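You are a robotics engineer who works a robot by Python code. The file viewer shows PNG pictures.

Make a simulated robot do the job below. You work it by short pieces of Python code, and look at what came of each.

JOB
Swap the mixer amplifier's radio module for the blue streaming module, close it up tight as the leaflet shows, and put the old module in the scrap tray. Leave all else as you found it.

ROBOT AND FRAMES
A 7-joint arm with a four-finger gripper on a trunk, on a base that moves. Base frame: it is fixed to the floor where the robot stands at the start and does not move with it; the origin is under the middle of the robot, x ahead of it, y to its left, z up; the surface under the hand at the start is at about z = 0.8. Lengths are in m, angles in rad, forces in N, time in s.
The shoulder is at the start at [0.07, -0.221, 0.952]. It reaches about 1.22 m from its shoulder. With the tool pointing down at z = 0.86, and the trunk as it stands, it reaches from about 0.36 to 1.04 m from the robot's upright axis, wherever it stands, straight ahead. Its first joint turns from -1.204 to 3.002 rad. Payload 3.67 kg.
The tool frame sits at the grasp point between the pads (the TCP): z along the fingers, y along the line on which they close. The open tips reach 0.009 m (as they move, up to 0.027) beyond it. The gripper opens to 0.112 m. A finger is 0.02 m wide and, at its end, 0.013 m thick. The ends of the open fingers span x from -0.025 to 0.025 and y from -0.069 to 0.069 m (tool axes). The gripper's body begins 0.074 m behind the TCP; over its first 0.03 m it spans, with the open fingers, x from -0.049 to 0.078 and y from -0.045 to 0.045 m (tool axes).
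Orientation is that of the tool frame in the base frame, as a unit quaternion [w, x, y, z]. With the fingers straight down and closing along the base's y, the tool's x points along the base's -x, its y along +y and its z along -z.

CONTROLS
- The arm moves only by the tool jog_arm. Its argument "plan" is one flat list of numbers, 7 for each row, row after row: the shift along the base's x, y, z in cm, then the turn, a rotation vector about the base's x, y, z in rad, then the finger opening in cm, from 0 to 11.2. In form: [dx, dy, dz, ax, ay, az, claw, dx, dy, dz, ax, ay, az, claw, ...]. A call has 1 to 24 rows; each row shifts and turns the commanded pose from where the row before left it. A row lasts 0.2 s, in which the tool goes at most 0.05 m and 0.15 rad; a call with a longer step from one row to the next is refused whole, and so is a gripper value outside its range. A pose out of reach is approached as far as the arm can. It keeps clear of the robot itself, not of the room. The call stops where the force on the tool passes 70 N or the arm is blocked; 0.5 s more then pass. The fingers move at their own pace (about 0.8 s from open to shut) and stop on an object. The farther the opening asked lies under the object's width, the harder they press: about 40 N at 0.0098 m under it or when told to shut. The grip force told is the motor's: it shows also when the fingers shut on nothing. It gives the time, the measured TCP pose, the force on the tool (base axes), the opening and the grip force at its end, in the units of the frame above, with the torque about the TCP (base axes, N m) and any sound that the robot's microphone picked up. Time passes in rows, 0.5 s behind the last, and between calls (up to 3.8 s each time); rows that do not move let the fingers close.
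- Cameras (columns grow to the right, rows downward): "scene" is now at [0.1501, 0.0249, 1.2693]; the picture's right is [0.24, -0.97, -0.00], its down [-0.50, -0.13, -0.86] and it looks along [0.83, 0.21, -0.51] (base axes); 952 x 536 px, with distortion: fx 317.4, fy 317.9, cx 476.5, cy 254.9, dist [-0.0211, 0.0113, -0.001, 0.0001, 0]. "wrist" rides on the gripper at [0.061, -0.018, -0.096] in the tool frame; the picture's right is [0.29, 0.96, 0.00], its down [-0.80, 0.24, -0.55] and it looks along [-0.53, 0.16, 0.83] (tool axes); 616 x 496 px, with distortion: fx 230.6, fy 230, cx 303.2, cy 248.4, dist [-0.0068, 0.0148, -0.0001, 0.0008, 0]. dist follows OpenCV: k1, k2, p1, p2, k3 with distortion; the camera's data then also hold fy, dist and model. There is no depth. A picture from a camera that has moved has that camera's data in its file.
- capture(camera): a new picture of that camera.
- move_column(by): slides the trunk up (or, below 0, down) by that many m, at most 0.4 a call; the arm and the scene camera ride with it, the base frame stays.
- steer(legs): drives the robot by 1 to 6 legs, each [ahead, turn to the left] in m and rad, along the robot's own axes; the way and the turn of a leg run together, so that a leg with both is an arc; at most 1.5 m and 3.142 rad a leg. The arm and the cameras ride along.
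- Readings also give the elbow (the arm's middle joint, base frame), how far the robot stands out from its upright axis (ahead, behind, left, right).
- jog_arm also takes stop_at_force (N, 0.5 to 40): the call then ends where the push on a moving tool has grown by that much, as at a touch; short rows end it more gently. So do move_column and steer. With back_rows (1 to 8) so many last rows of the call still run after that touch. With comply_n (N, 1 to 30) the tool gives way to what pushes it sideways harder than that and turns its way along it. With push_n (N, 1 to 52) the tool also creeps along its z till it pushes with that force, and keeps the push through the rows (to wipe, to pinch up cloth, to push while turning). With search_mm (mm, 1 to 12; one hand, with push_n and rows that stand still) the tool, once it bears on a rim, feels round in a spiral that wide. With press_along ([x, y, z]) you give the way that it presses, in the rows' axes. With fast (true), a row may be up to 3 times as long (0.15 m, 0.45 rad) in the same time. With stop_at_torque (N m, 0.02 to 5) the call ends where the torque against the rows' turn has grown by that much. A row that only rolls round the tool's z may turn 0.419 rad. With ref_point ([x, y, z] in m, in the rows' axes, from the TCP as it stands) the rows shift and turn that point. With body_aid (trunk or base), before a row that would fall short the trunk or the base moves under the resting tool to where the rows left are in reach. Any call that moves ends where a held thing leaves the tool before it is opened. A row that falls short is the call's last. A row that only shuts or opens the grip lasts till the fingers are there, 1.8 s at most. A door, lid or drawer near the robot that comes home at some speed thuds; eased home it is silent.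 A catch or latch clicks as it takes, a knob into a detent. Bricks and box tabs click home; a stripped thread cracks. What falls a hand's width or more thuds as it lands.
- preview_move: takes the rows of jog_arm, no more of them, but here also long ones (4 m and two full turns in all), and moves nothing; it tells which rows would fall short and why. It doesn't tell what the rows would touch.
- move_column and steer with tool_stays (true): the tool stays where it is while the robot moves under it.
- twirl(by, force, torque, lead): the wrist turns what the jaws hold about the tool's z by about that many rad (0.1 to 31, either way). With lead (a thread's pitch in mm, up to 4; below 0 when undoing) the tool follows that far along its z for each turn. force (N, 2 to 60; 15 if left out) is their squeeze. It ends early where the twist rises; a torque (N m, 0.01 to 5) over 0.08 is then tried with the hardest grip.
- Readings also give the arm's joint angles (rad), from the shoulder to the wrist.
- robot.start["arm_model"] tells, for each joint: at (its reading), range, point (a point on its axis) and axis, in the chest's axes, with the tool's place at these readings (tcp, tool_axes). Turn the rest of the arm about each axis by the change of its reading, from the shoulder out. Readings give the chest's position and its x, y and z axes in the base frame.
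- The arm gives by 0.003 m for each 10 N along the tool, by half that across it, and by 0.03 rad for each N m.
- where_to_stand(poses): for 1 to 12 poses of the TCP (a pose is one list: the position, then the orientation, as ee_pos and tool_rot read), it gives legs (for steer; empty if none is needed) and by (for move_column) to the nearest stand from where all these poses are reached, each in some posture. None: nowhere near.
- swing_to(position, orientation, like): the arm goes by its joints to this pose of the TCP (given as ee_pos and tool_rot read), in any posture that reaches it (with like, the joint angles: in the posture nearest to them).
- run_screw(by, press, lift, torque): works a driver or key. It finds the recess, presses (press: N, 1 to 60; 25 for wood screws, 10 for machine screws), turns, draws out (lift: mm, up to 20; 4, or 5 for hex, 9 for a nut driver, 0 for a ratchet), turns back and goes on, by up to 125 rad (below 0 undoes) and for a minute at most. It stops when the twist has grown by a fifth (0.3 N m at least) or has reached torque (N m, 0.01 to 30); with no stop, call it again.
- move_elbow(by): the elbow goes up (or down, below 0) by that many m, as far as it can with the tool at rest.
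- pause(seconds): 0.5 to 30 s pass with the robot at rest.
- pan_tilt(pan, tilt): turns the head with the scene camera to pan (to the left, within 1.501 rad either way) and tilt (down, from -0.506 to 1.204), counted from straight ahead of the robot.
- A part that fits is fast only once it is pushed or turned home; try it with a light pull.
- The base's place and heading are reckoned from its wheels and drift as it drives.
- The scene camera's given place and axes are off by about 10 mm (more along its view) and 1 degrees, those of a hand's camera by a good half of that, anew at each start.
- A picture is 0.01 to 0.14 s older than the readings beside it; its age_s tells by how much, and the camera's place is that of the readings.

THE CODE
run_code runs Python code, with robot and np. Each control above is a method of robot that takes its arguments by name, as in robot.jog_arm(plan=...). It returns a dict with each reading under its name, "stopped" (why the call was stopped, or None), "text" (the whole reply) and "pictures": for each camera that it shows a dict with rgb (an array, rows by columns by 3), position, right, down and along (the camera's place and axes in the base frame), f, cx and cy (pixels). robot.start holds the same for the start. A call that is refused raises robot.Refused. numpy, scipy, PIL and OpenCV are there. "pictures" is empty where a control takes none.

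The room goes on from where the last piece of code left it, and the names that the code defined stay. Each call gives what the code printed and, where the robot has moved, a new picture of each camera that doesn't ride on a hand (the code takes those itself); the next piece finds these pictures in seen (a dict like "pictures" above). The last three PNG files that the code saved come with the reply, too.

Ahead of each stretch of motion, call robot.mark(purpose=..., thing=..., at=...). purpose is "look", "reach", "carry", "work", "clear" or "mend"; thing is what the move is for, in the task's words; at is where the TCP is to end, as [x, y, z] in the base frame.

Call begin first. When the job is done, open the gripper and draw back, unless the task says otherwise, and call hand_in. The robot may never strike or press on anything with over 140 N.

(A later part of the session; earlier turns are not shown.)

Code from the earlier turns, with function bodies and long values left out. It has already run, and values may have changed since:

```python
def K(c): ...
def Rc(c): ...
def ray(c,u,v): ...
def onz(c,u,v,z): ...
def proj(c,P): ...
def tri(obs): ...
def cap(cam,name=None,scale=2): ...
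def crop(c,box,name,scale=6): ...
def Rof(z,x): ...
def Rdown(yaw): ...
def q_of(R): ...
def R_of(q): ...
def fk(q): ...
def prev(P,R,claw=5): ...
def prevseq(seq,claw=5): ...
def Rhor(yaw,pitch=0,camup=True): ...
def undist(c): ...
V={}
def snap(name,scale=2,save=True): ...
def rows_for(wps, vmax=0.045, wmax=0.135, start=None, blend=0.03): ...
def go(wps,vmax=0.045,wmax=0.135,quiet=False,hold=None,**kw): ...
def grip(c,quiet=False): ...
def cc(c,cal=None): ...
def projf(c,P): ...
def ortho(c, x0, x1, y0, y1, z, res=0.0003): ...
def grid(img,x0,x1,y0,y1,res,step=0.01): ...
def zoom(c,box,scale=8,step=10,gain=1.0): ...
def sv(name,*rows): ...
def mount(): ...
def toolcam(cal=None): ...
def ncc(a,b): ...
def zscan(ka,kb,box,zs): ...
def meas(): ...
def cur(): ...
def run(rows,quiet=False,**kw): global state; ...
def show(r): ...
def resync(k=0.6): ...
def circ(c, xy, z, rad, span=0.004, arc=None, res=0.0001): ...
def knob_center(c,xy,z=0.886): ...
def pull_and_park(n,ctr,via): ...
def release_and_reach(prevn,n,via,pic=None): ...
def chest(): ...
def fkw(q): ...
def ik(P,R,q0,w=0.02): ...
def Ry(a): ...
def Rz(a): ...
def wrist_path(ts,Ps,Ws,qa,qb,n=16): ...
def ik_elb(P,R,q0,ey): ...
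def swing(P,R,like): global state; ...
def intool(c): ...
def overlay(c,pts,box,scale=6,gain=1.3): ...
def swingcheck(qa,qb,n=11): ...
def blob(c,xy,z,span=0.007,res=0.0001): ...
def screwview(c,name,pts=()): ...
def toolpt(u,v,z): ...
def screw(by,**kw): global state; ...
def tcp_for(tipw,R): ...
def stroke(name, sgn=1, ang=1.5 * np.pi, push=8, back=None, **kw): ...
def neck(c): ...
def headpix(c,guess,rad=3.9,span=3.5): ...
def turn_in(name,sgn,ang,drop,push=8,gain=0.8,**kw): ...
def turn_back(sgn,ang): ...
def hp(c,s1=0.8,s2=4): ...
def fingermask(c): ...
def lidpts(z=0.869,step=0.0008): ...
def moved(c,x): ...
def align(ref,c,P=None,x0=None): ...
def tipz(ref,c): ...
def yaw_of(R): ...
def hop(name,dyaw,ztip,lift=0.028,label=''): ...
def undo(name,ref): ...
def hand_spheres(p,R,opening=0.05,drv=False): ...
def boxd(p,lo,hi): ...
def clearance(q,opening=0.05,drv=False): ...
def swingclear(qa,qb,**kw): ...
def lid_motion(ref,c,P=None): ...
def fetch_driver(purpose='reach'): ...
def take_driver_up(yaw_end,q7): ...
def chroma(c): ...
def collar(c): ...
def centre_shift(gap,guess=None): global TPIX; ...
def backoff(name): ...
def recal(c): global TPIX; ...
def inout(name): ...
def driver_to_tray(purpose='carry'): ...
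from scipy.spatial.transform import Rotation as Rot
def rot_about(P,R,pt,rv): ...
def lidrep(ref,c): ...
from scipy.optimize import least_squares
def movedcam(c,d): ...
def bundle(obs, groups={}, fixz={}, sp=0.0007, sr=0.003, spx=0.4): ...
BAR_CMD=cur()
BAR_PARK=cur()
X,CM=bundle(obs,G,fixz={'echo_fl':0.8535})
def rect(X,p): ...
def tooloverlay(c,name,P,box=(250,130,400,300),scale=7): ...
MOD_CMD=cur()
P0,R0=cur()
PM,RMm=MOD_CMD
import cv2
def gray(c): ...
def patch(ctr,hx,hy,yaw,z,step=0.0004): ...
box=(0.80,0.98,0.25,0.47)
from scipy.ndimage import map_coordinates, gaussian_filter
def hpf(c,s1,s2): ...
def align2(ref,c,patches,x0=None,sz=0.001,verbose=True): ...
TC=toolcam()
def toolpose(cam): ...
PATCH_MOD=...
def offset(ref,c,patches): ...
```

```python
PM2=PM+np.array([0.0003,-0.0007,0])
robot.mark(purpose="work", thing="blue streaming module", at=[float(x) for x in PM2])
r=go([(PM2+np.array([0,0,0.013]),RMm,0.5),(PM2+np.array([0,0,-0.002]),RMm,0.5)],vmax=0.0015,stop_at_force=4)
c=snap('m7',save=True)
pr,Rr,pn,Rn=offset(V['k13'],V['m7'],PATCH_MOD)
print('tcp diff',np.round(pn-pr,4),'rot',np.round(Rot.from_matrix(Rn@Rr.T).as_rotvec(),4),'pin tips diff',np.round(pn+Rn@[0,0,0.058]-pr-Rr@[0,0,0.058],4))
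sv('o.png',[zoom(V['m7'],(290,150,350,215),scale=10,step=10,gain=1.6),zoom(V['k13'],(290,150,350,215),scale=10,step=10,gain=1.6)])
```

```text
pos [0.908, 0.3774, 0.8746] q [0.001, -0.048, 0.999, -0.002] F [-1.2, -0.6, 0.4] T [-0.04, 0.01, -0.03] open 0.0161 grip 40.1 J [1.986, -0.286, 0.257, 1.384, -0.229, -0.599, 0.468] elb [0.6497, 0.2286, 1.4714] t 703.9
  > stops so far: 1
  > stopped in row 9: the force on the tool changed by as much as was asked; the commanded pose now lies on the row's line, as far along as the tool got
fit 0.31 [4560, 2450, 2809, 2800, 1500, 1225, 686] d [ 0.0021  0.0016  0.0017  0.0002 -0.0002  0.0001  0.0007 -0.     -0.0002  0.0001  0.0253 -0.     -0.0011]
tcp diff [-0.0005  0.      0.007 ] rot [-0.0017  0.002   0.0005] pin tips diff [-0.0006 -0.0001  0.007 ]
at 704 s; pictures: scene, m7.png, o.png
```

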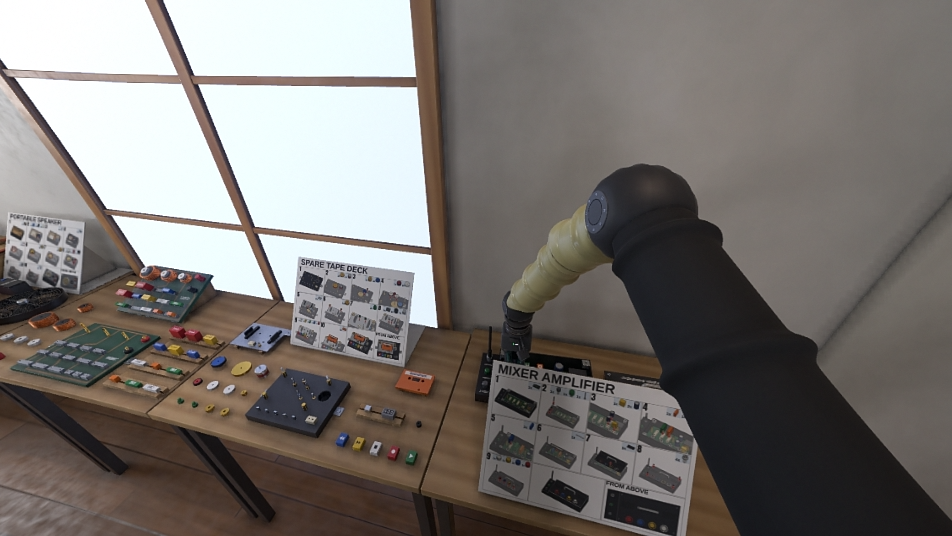

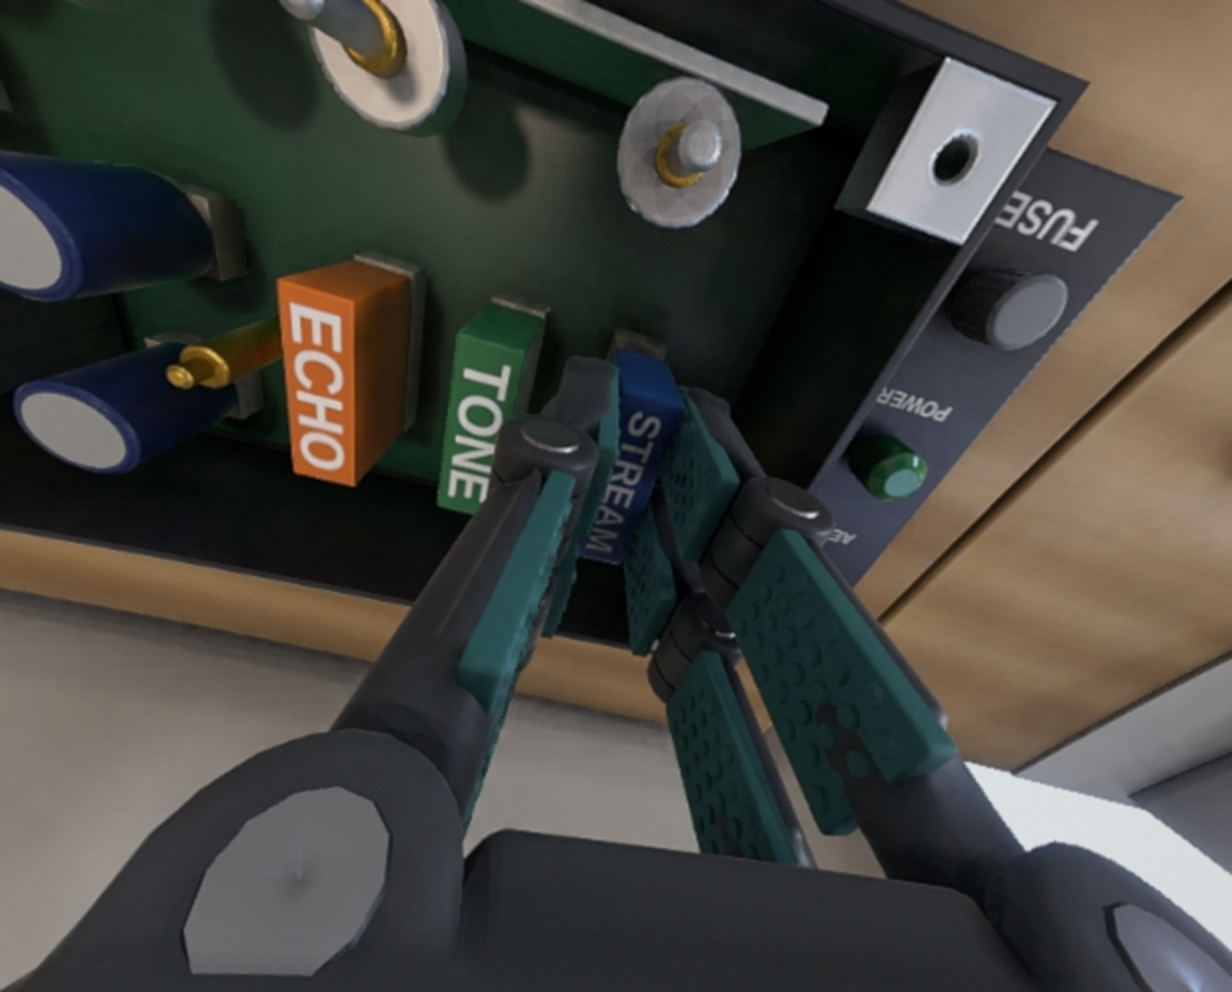

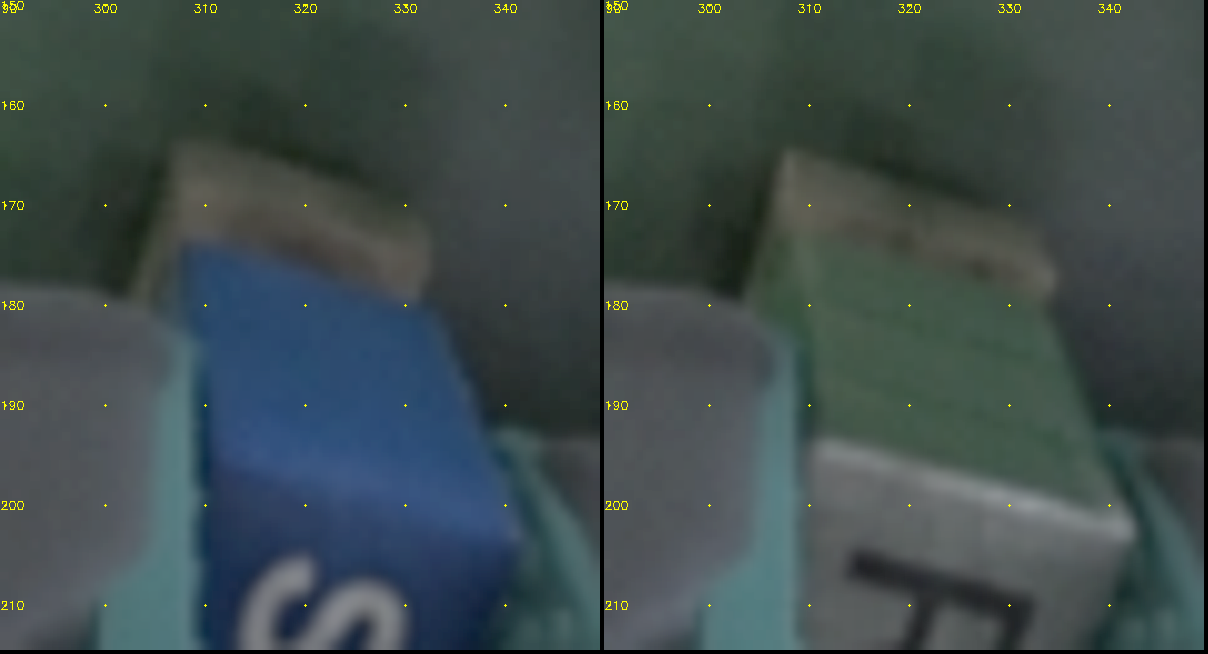

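```python
r=run([[0]*6+[0.5]]*4,push_n=20,search_mm=2)
print(r['text'][-500:])
c=snap('m8',save=True)
pr,Rr,pn,Rn=offset(V['k13'],V['m8'],PATCH_MOD[:4]+PATCH_MOD[5:])
print('tcp diff',np.round(pn-pr,4),'rot',np.round(Rot.from_matrix(Rn@Rr.T).as_rotvec(),4),'pin tips diff',np.round(pn+Rn@[0,0,0.058]-pr-Rr@[0,0,0.058],4))
sv('o.png',[zoom(V['m8'],(280,150,360,295),scale=7,step=10,gain=1.6),zoom(V['k13'],(280,150,360,295),scale=7,step=10,gain=1.6)])
```

```text
pos [0.9084, 0.3763, 0.8658] q [-0.001, -0.049, 0.999, 0.002] F [-1.6, -2.0, 2.8] T [0.01, 0.01, -0.1] open 0.0161 grip 39.9 J [1.972, -0.283, 0.255, 1.375, -0.222, -0.595, 0.454] elb [0.6503, 0.2236, 1.4658] t 714.2
  > mean force: [0.04, -1.16, 7.61]
  > the tool went since the first touch: [0.0002, -0.0002, -0.0059]
  > heard: snap
  > stops so far: 1
  > stopped in row 4: it sank and bears again, or is held from two sides; the commanded pose is now the measured one
.014]
the tool went since the first touch: [0.0002, -0.0002, -0.0059]
trunk travel left (down, up): [-0.752, 0.088]
robot x, y, heading: [0.1104, 0.2868, 0.004]
stands out: [0.87, 0.28, 0.3, 0.305]
chest position: [0.1093, 0.286, 1.3047]
chest axes: [[0.9999, 0.0104, 0.0003], [-0.0104, 0.9999, 0.0002], [-0.0003, -0.0002, 1.0]]
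head pan, tilt: [0.246, 0.541]
heard: snap
stops so far: 1
stopped in row 4: it sank and bears again, or is held from two sides; the commanded pose is now the measured one
fit 0.17 [4560, 2450, 2809, 2800, 1225, 686] d [-0.0018  0.0028  0.0021  0.0022 -0.0008 -0.0004 -0.      0.      0.      0.     -0.      0.    ]
tcp diff [-0.0004 -0.0004 -0.0005] rot [0.0046 0.0072 0.0023] pin tips diff [-0.0008 -0.0002 -0.0005]
at 714 s; pictures: scene, m8.png, o.png
```

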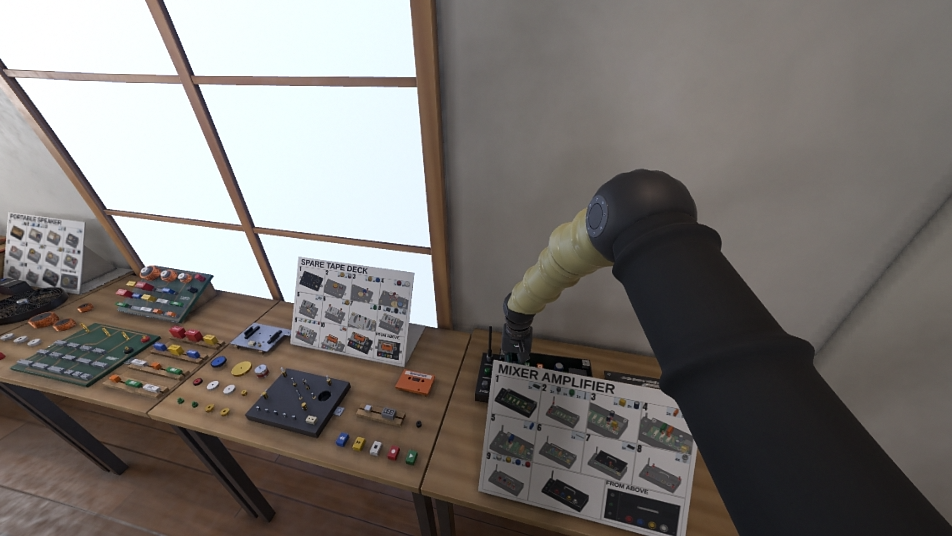

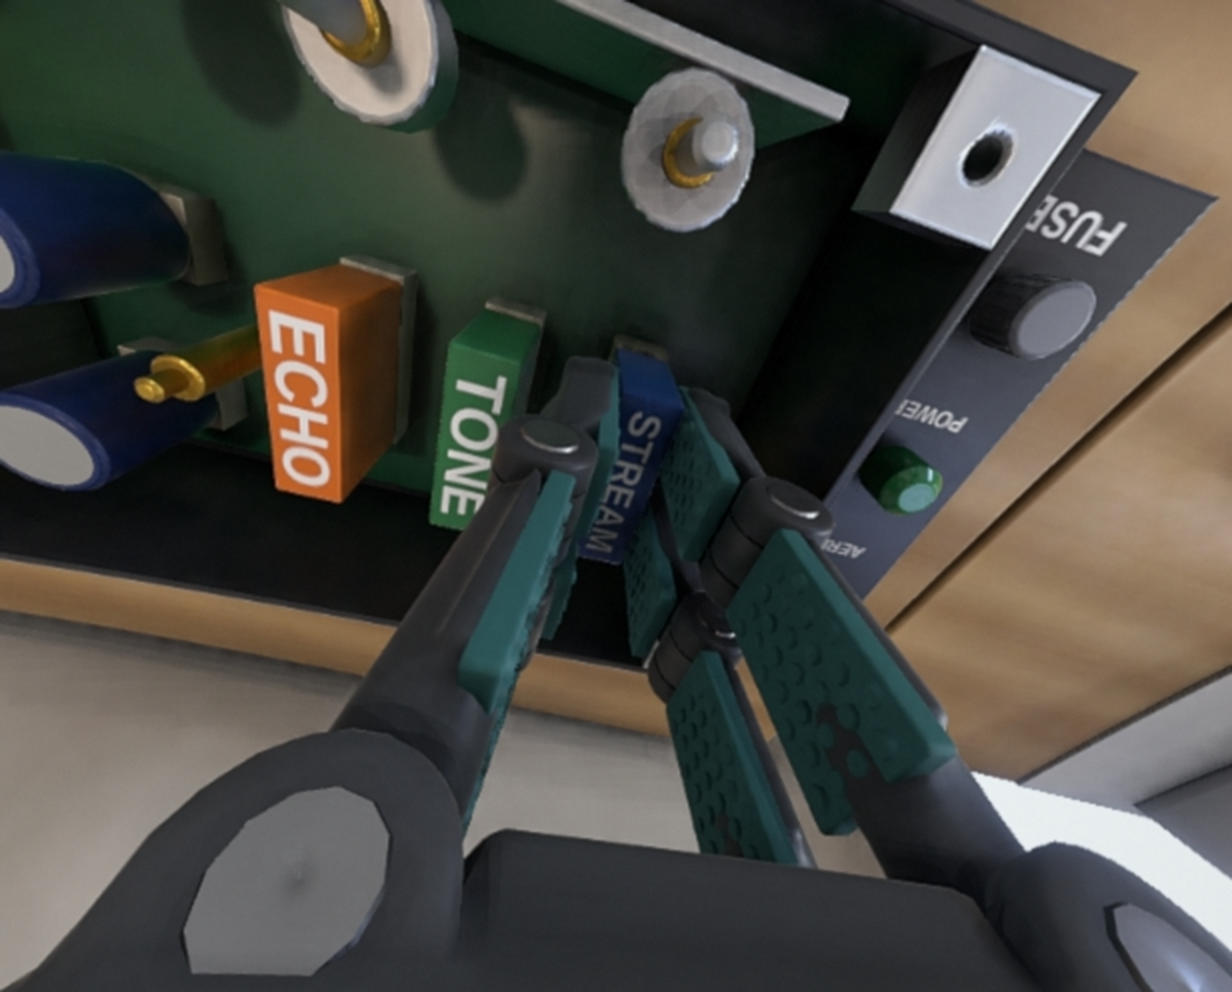

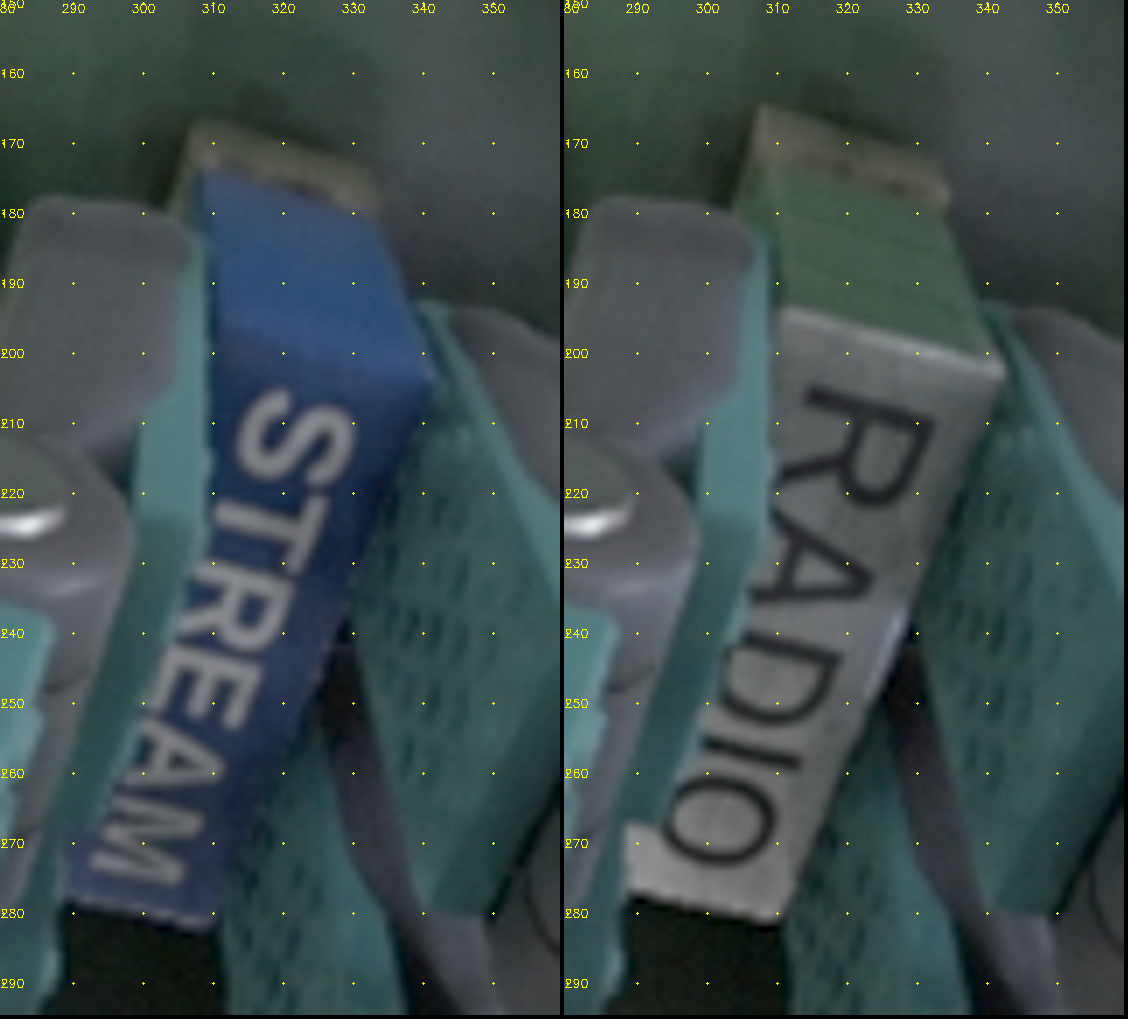

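```python
resync()
r=run([[0,0,0.08,0,0,0,0.5],[0,0,0.07,0,0,0,0.5],[0]*6+[0.5],[0]*6+[0.5],[0]*6+[0.5]])
c=snap('m9',save=False)
pr,Rr,pn,Rn=offset(V['k13'],V['m9'],PATCH_MOD[:4]+PATCH_MOD[5:])
print('tcp diff',np.round(pn-pr,4))
```

```text
pos [0.9085, 0.3763, 0.8658] q [-0.002, -0.049, 0.999, 0.002] F [-1.6, -0.1, 0.8] T [-0.05, 0.27, -0.06] open 0.0161 grip 39.3 J [1.972, -0.283, 0.255, 1.375, -0.222, -0.595, 0.454] elb [0.6518, 0.2269, 1.4662] t 715.2
  > mean force: [-2.48, -0.92, 1.02]
  > stops so far: 1
fit 0.16 [4560, 2450, 2809, 2800, 1225, 686] d [-0.0015  0.0021  0.0021  0.0022 -0.0009 -0.0004 -0.      0.      0.      0.     -0.      0.    ]
tcp diff [-0.0004 -0.0004 -0.0005]
at 715 s; pictures: scene
```

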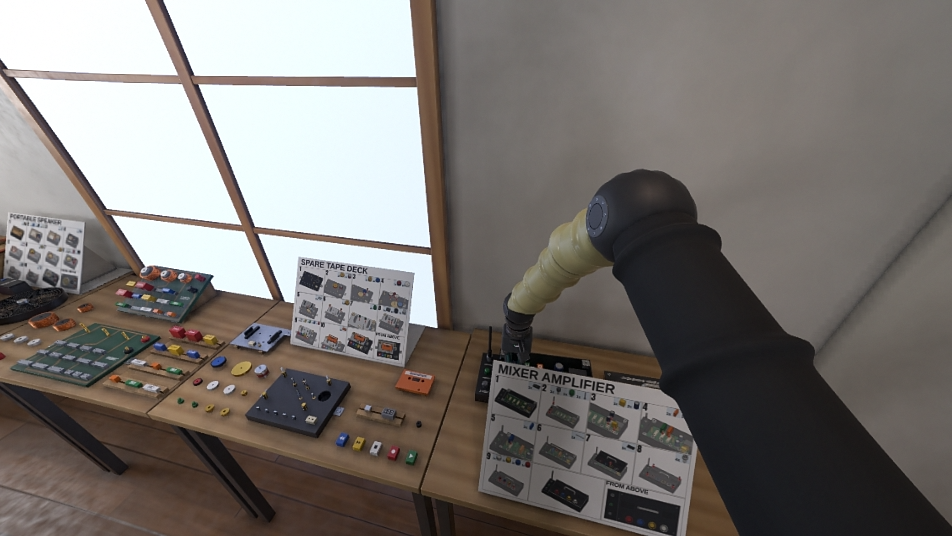

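```python
r=run([[0,0,0.07,0,0,0,0.5],[0,0,0.06,0,0,0,0.5],[0]*6+[0.5],[0]*6+[0.5],[0]*6+[0.5]])
c=snap('m9',save=False)
pr,Rr,pn,Rn=offset(V['k13'],V['m9'],PATCH_MOD[:4]+PATCH_MOD[5:])
print('tcp diff',np.round(pn-pr,4))
```

```text
pos [0.9085, 0.3763, 0.8658] q [-0.002, -0.049, 0.999, 0.002] F [-3.3, -0.2, -2.8] T [-0.05, 0.18, -0.07] open 0.0161 grip 39.9 J [1.972, -0.281, 0.257, 1.375, -0.222, -0.597, 0.454] elb [0.6523, 0.2234, 1.4654] t 716.3
  > mean force: [-2.98, -0.54, -3.54]
  > stops so far: 1
fit 0.17 [4560, 2450, 2809, 2800, 1225, 686] d [-0.0006  0.0014  0.0016  0.0008 -0.0004  0.0003 -0.      0.      0.      0.     -0.      0.    ]
tcp diff [-0.0003 -0.0004 -0.0004]
at 716 s; pictures: scene
```

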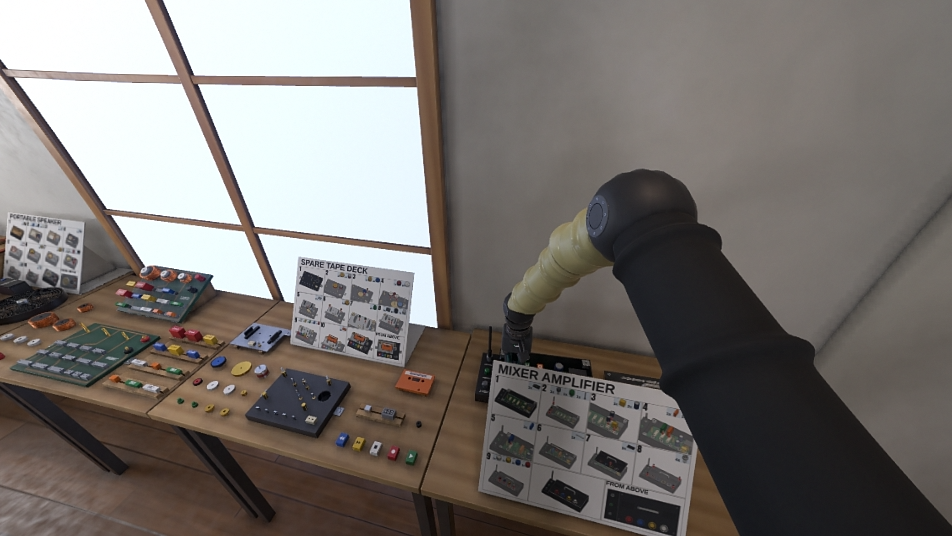

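```python
P0,R0=cur()
robot.mark(purpose="clear", thing="blue streaming module", at=[float(x) for x in P0+np.array([0,0,0.05])])
r=run([[-0.04,0,-0.1,0,0,0,0.5],[0]*6+[2.1]])
P0,R0=cur()
r=go([(P0+np.array([0,0,0.022]),R0,2.1)],vmax=0.008,stop_at_force=6)
c=snap('m10',save=True)
Pb,Rb=BAR_PARK
robot.mark(purpose="reach", thing="hold-down bar", at=[float(x) for x in Pb])
r=go([(P0+np.array([0,-0.005,0.06]),R0,2.1),([0.905,0.32,0.94],Rdown(0.3),2.6),([0.889,0.02,0.93],Rdown(1.45),2.8),(Pb+np.array([0,0.002,0.045]),Rb,2.8),(Pb+np.array([0,0,0.015]),Rb,2.6)])
c=snap('n1',save=True)
```

```text
pos [0.9077, 0.3755, 0.8656] q [-0.003, -0.048, 0.999, 0.002] F [0.2, -0.3, 0.2] T [0.01, -0.05, 0.01] open 0.0211 grip 0.1 J [1.972, -0.281, 0.257, 1.374, -0.222, -0.599, 0.452] elb [0.6523, 0.2234, 1.4654] t 717.3
  > stops so far: 1
pos [0.9101, 0.3766, 0.8883] q [-0.003, -0.048, 0.999, 0.002] F [-0.2, -1.6, 0.3] T [0.0, -0.02, -0.03] open 0.0211 grip 0.1 J [2.007, -0.276, 0.267, 1.391, -0.215, -0.614, 0.449] elb [0.6448, 0.2215, 1.4815] t 719.0
  > stops so far: 1
pos [0.887, -0.0327, 0.8629] q [0.0, 0.739, -0.673, -0.004] F [-0.5, 0.7, 0.1] T [0.03, -0.02, -0.01] open 0.0256 grip 0.1 J [2.002, 0.475, 0.307, 1.611, -0.923, -0.606, -1.133] elb [0.6238, -0.1581, 1.4681] t 723.3
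  > stops so far: 1
at 723 s; pictures: scene, m10.png, n1.png
```

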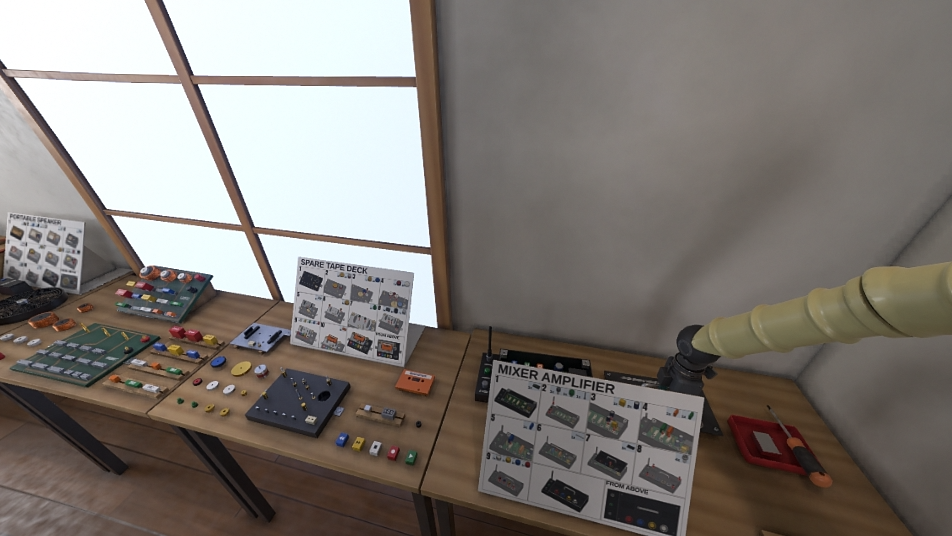

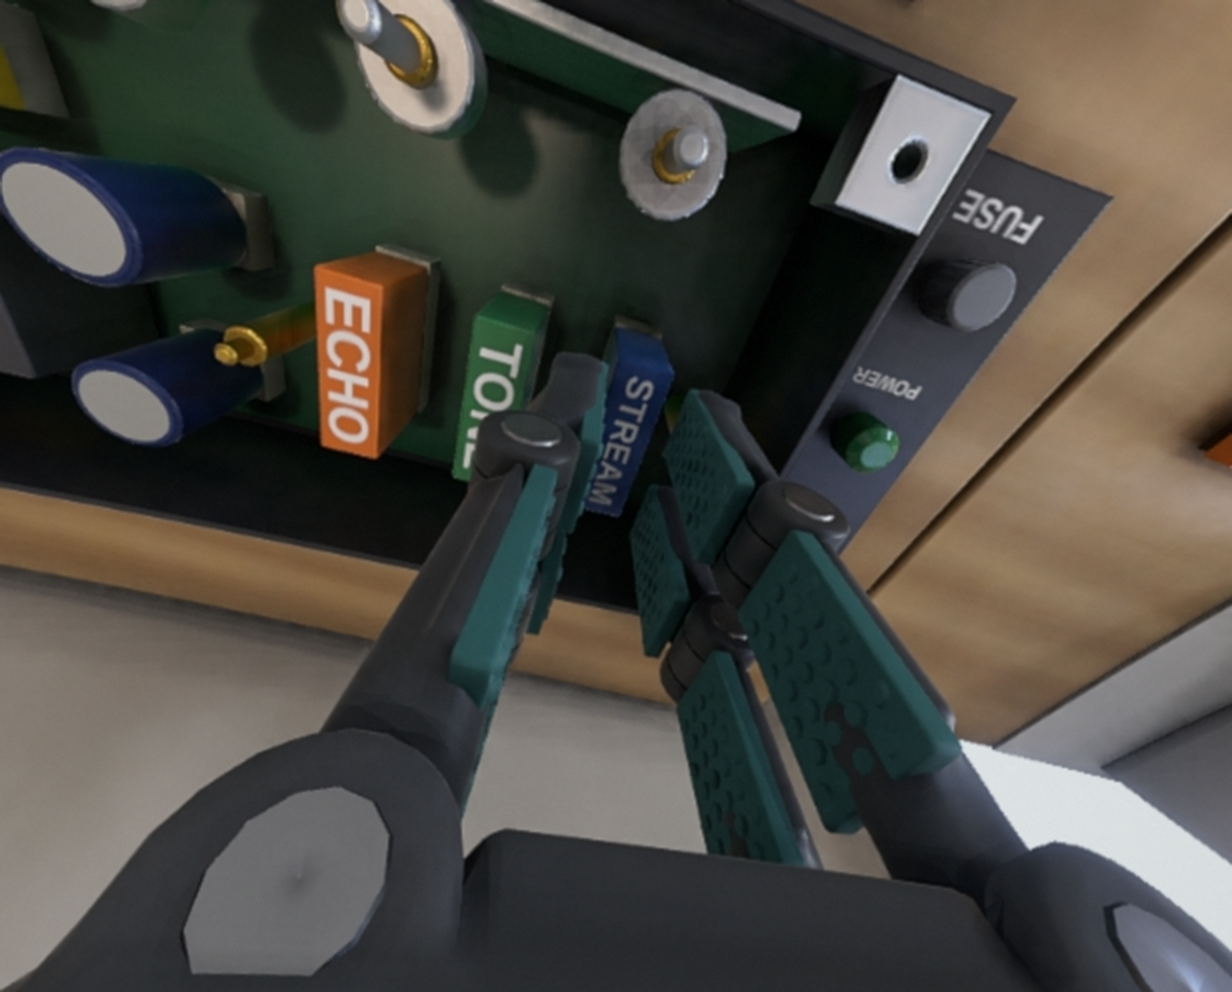

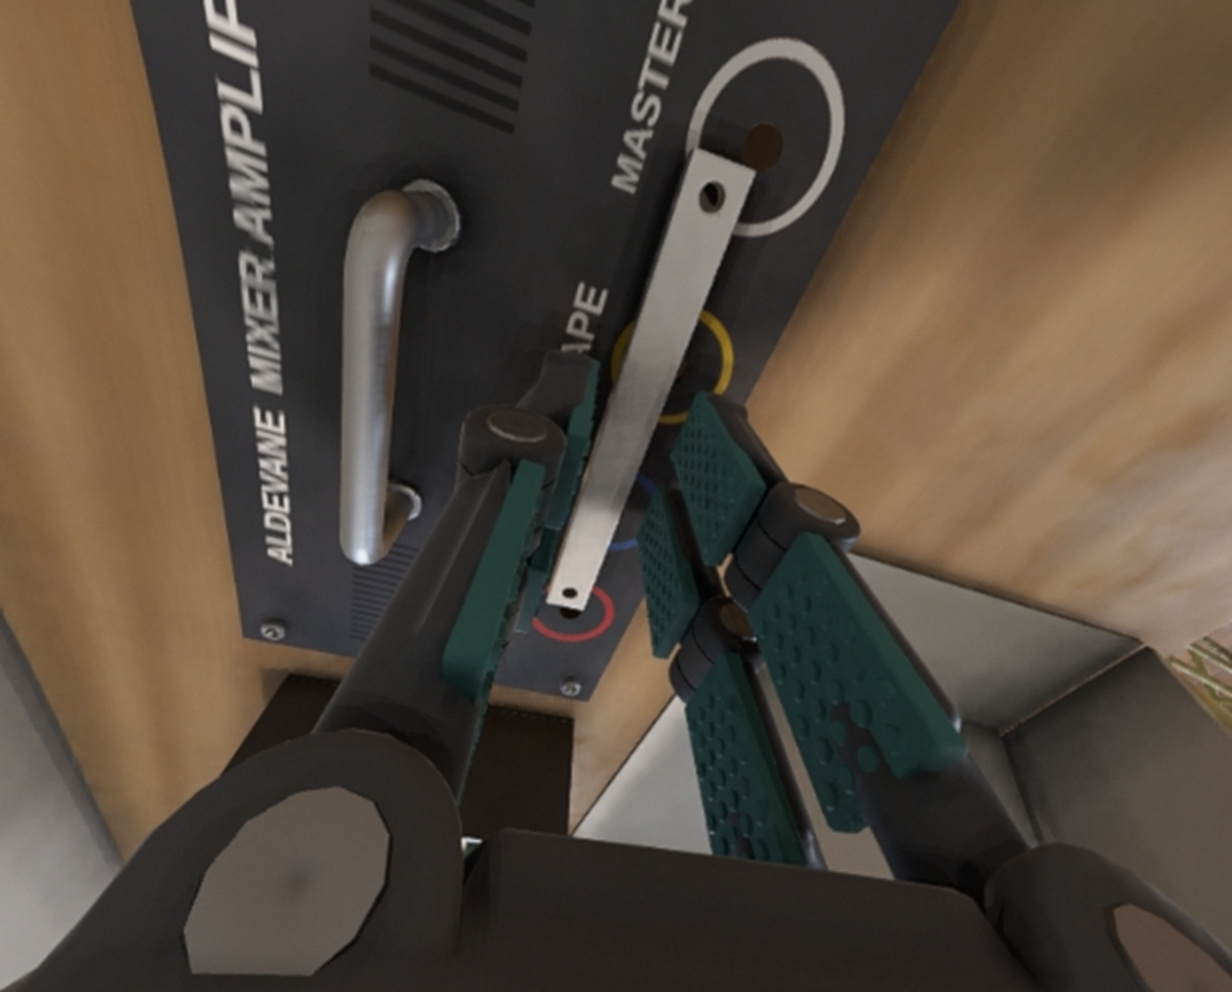

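```python
box=(0.84,0.96,-0.13,0.07)
sv('o.png',[grid(ortho(cc(V[k]),*box,0.821,0.0003),*box,0.0003) for k in ('j8','j9')],[grid(ortho(cc(V[k]),*box,0.821,0.0003),*box,0.0003) for k in ('n1','j7')])
sv('o2.png',[zoom(V['n1'],(330,60,390,120),scale=10,step=10,gain=1.3),zoom(V['n1'],(260,270,320,330),scale=10,step=10,gain=1.3)],[zoom(V['j4'],(335,60,395,120),scale=10,step=10,gain=1.3),zoom(V['j4'],(260,280,320,340),scale=10,step=10,gain=1.3)])
```

```text
at 723 s; pictures: o.png, o2.png
```

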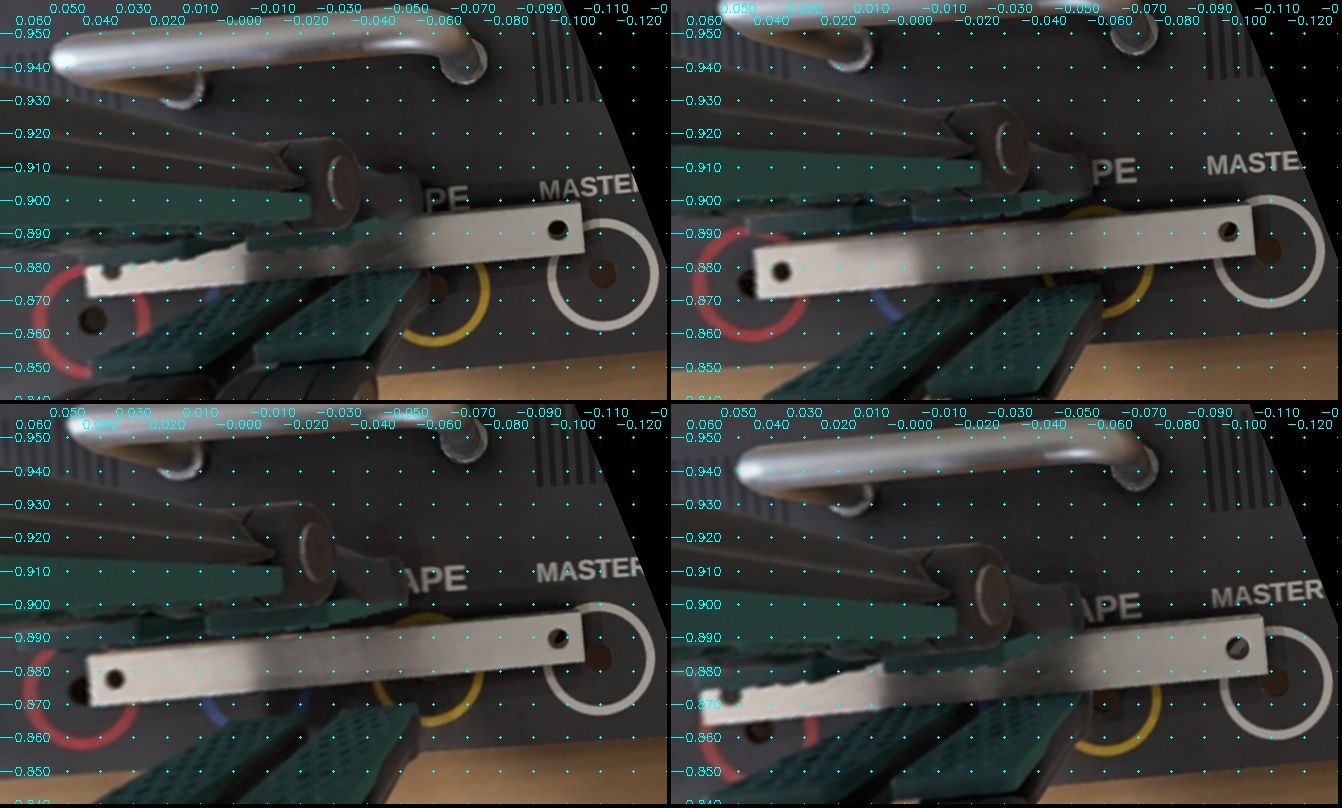

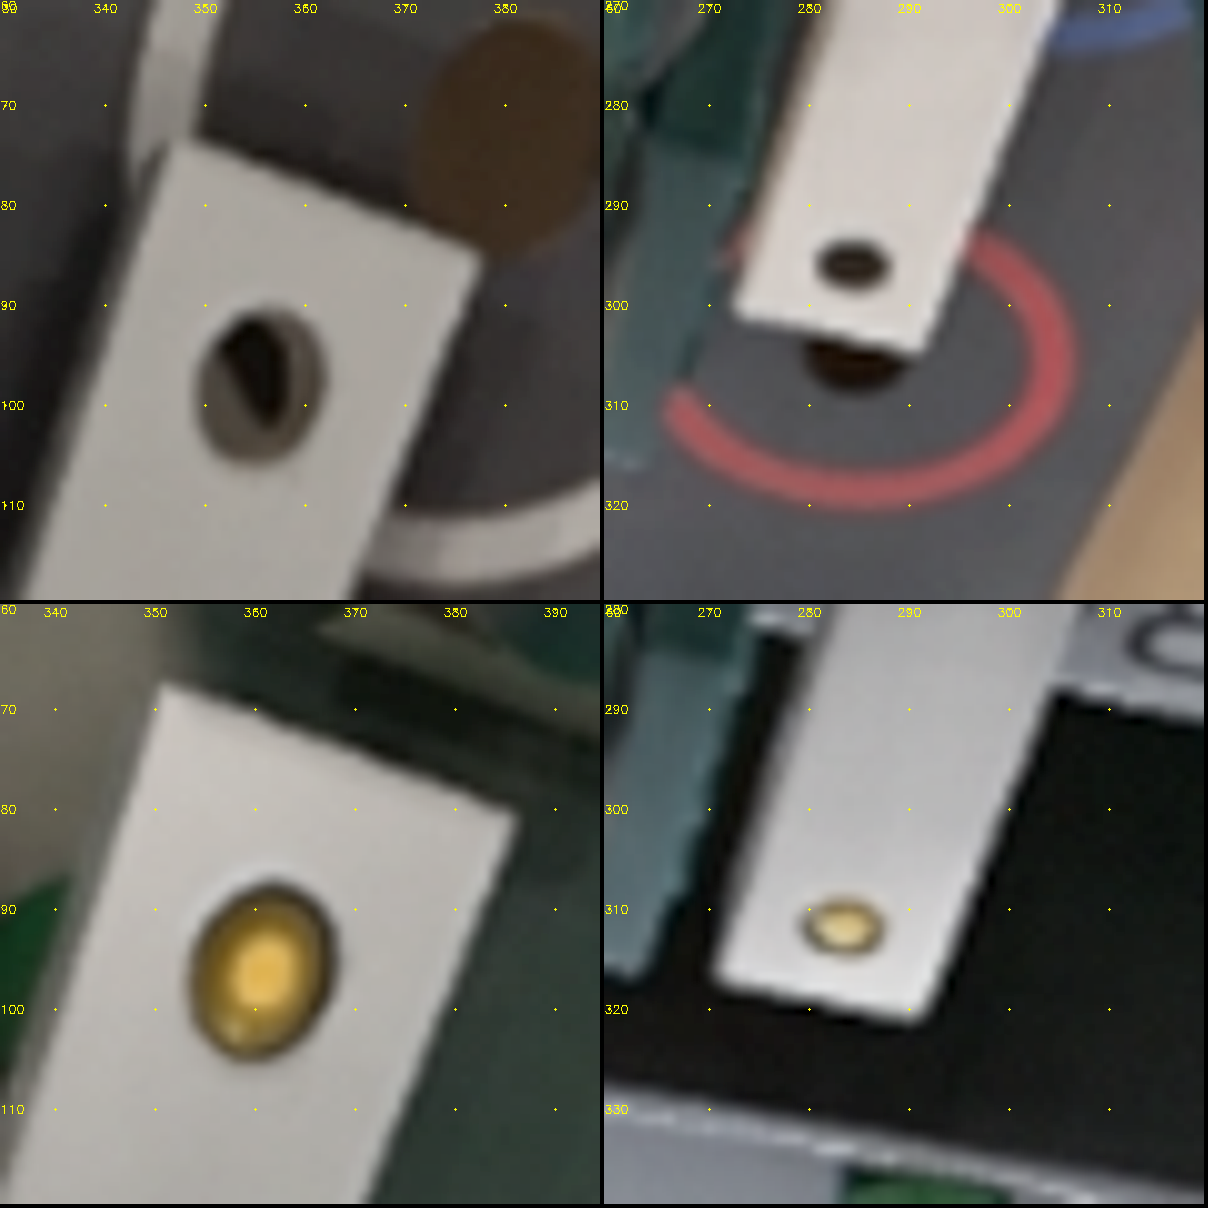

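```python
def barpose(px,L=None,z=None):
    # px: Rback,Rfront,Lback,Lfront,holeR,holeL -> tool-frame points of a level bar
    if z is None:
        zs=np.linspace(0.01,0.06,501); d=[np.linalg.norm(toolpt(*px[4],z_)-toolpt(*px[5],z_)) for z_ in zs]; z=np.interp(L,d,zs)
    P=np.array([toolpt(u,v,z) for u,v in px]); return z,P
pj4=[(350.6,67.5),(386.2,80.7),(270.6,317),(291.5,321.6),(360.8,96),(283.4,311.8)]
pn1=[(346.6,73.3),(377.8,85.3),(272.3,301),(291.6,305),(355.5,98.2),(284.4,296)]
LB=np.linalg.norm(X['pinR']-X['pinL']); print(LB)
for px in (pj4,pn1):
    z,P=barpose(px,LB); print(round(z,4),np.round(P[:,:2],4).tolist(),'ctr',P[4:].mean(0).round(4),'yaw',np.arctan2(*(P[4]-P[5])[[1,0]]).round(4),'w',np.linalg.norm(P[0]-P[1]).round(4),np.linalg.norm(P[2]-P[3]).round(4))
print(cur()[0],BAR_PARK[0])
```

```text
0.1251007896969997
0.0187 [[0.0716, -0.0073], [0.0718, 0.0068], [-0.0677, -0.0067], [-0.0683, 0.0081], [0.0649, -0.0002], [-0.0602, 0.0004]] ctr [0.0023 0.0001 0.0187] yaw -0.005 w 0.0141 0.0148
0.0337 [[0.0713, -0.0061], [0.0713, 0.0081], [-0.0682, -0.0071], [-0.0682, 0.0076], [0.0644, 0.0009], [-0.0607, 0.0002]] ctr [0.0019 0.0006 0.0337] yaw 0.0057 w 0.0142 0.0147
[ 0.886  -0.033   0.8626] [ 0.886  -0.033   0.8476]
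at 723 s; pictures: none, as the robot has not moved
```

```python
P0,R0=cur()
Pg=P0+np.array([-0.0005,0,-0.0136])
r=go([(Pg,R0,2.3)],vmax=0.004)
r=grip(0.4)
c=snap('n2',save=False)
PBc,RBc=BAR_CMD
robot.mark(purpose="carry", thing="hold-down bar", at=[float(x) for x in PBc])
r=go([(Pg+np.array([0,0,0.012]),R0,0.4)],vmax=0.006)
r=go([(Pg+np.array([0,0.003,0.045]),R0,0.4),([0.888,0.01,0.925],R0,0.4),([0.908,0.28,0.93],RBc,0.4),(PBc+np.array([0,-0.008,0.036]),RBc,0.4),(PBc+np.array([0,0,0.02]),RBc,0.4)],vmax=0.04)
c=snap('n3',save=True)
sv('o2.png',[zoom(V['n3'],(335,60,395,120),scale=10,step=10,gain=1.3),zoom(V['n3'],(260,280,320,340),scale=10,step=10,gain=1.3)],[zoom(V['j6'],(335,60,395,120),scale=10,step=10,gain=1.3),zoom(V['j6'],(260,280,320,340),scale=10,step=10,gain=1.3)])
```

```text
pos [0.8865, -0.0327, 0.8475] q [0.002, 0.74, -0.673, 0.0] F [1.0, -1.1, -0.8] T [0.01, 0.02, -0.03] open 0.0233 grip 0.0 J [1.976, 0.473, 0.312, 1.6, -0.944, -0.597, -1.117] elb [0.6291, -0.1569, 1.4554] t 724.6
  > stops so far: 1
pos [0.8867, -0.0332, 0.8472] q [0.001, 0.74, -0.673, -0.001] F [0.3, 0.0, 0.4] T [-0.01, 0.02, -0.02] open 0.0142 grip 35.4 J [1.976, 0.475, 0.312, 1.6, -0.944, -0.597, -1.117] elb [0.6286, -0.1565, 1.4562] t 725.2
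  > mean force: [-0.15, 0.48, 0.75]
  > stops so far: 1
pos [0.8853, -0.0322, 0.8599] q [0.003, 0.74, -0.673, -0.001] F [-0.8, 0.3, -0.4] T [-0.03, -0.03, 0.02] open 0.0142 grip 35.0 J [1.997, 0.476, 0.311, 1.613, -0.939, -0.607, -1.119] elb [0.6249, -0.1598, 1.4642] t 726.4
  > stops so far: 1
pos [0.9133, 0.3404, 0.8995] q [0.002, 0.74, -0.673, 0.0] F [-0.7, -0.6, -0.2] T [0.01, 0.01, 0.0] open 0.0142 grip 35.4 J [1.948, -0.021, 0.524, 1.433, -0.763, -0.724, -0.803] elb [0.6751, 0.0999, 1.4663] t 729.8
  > stops so far: 1
at 730 s; pictures: scene, n3.png, o2.png
```

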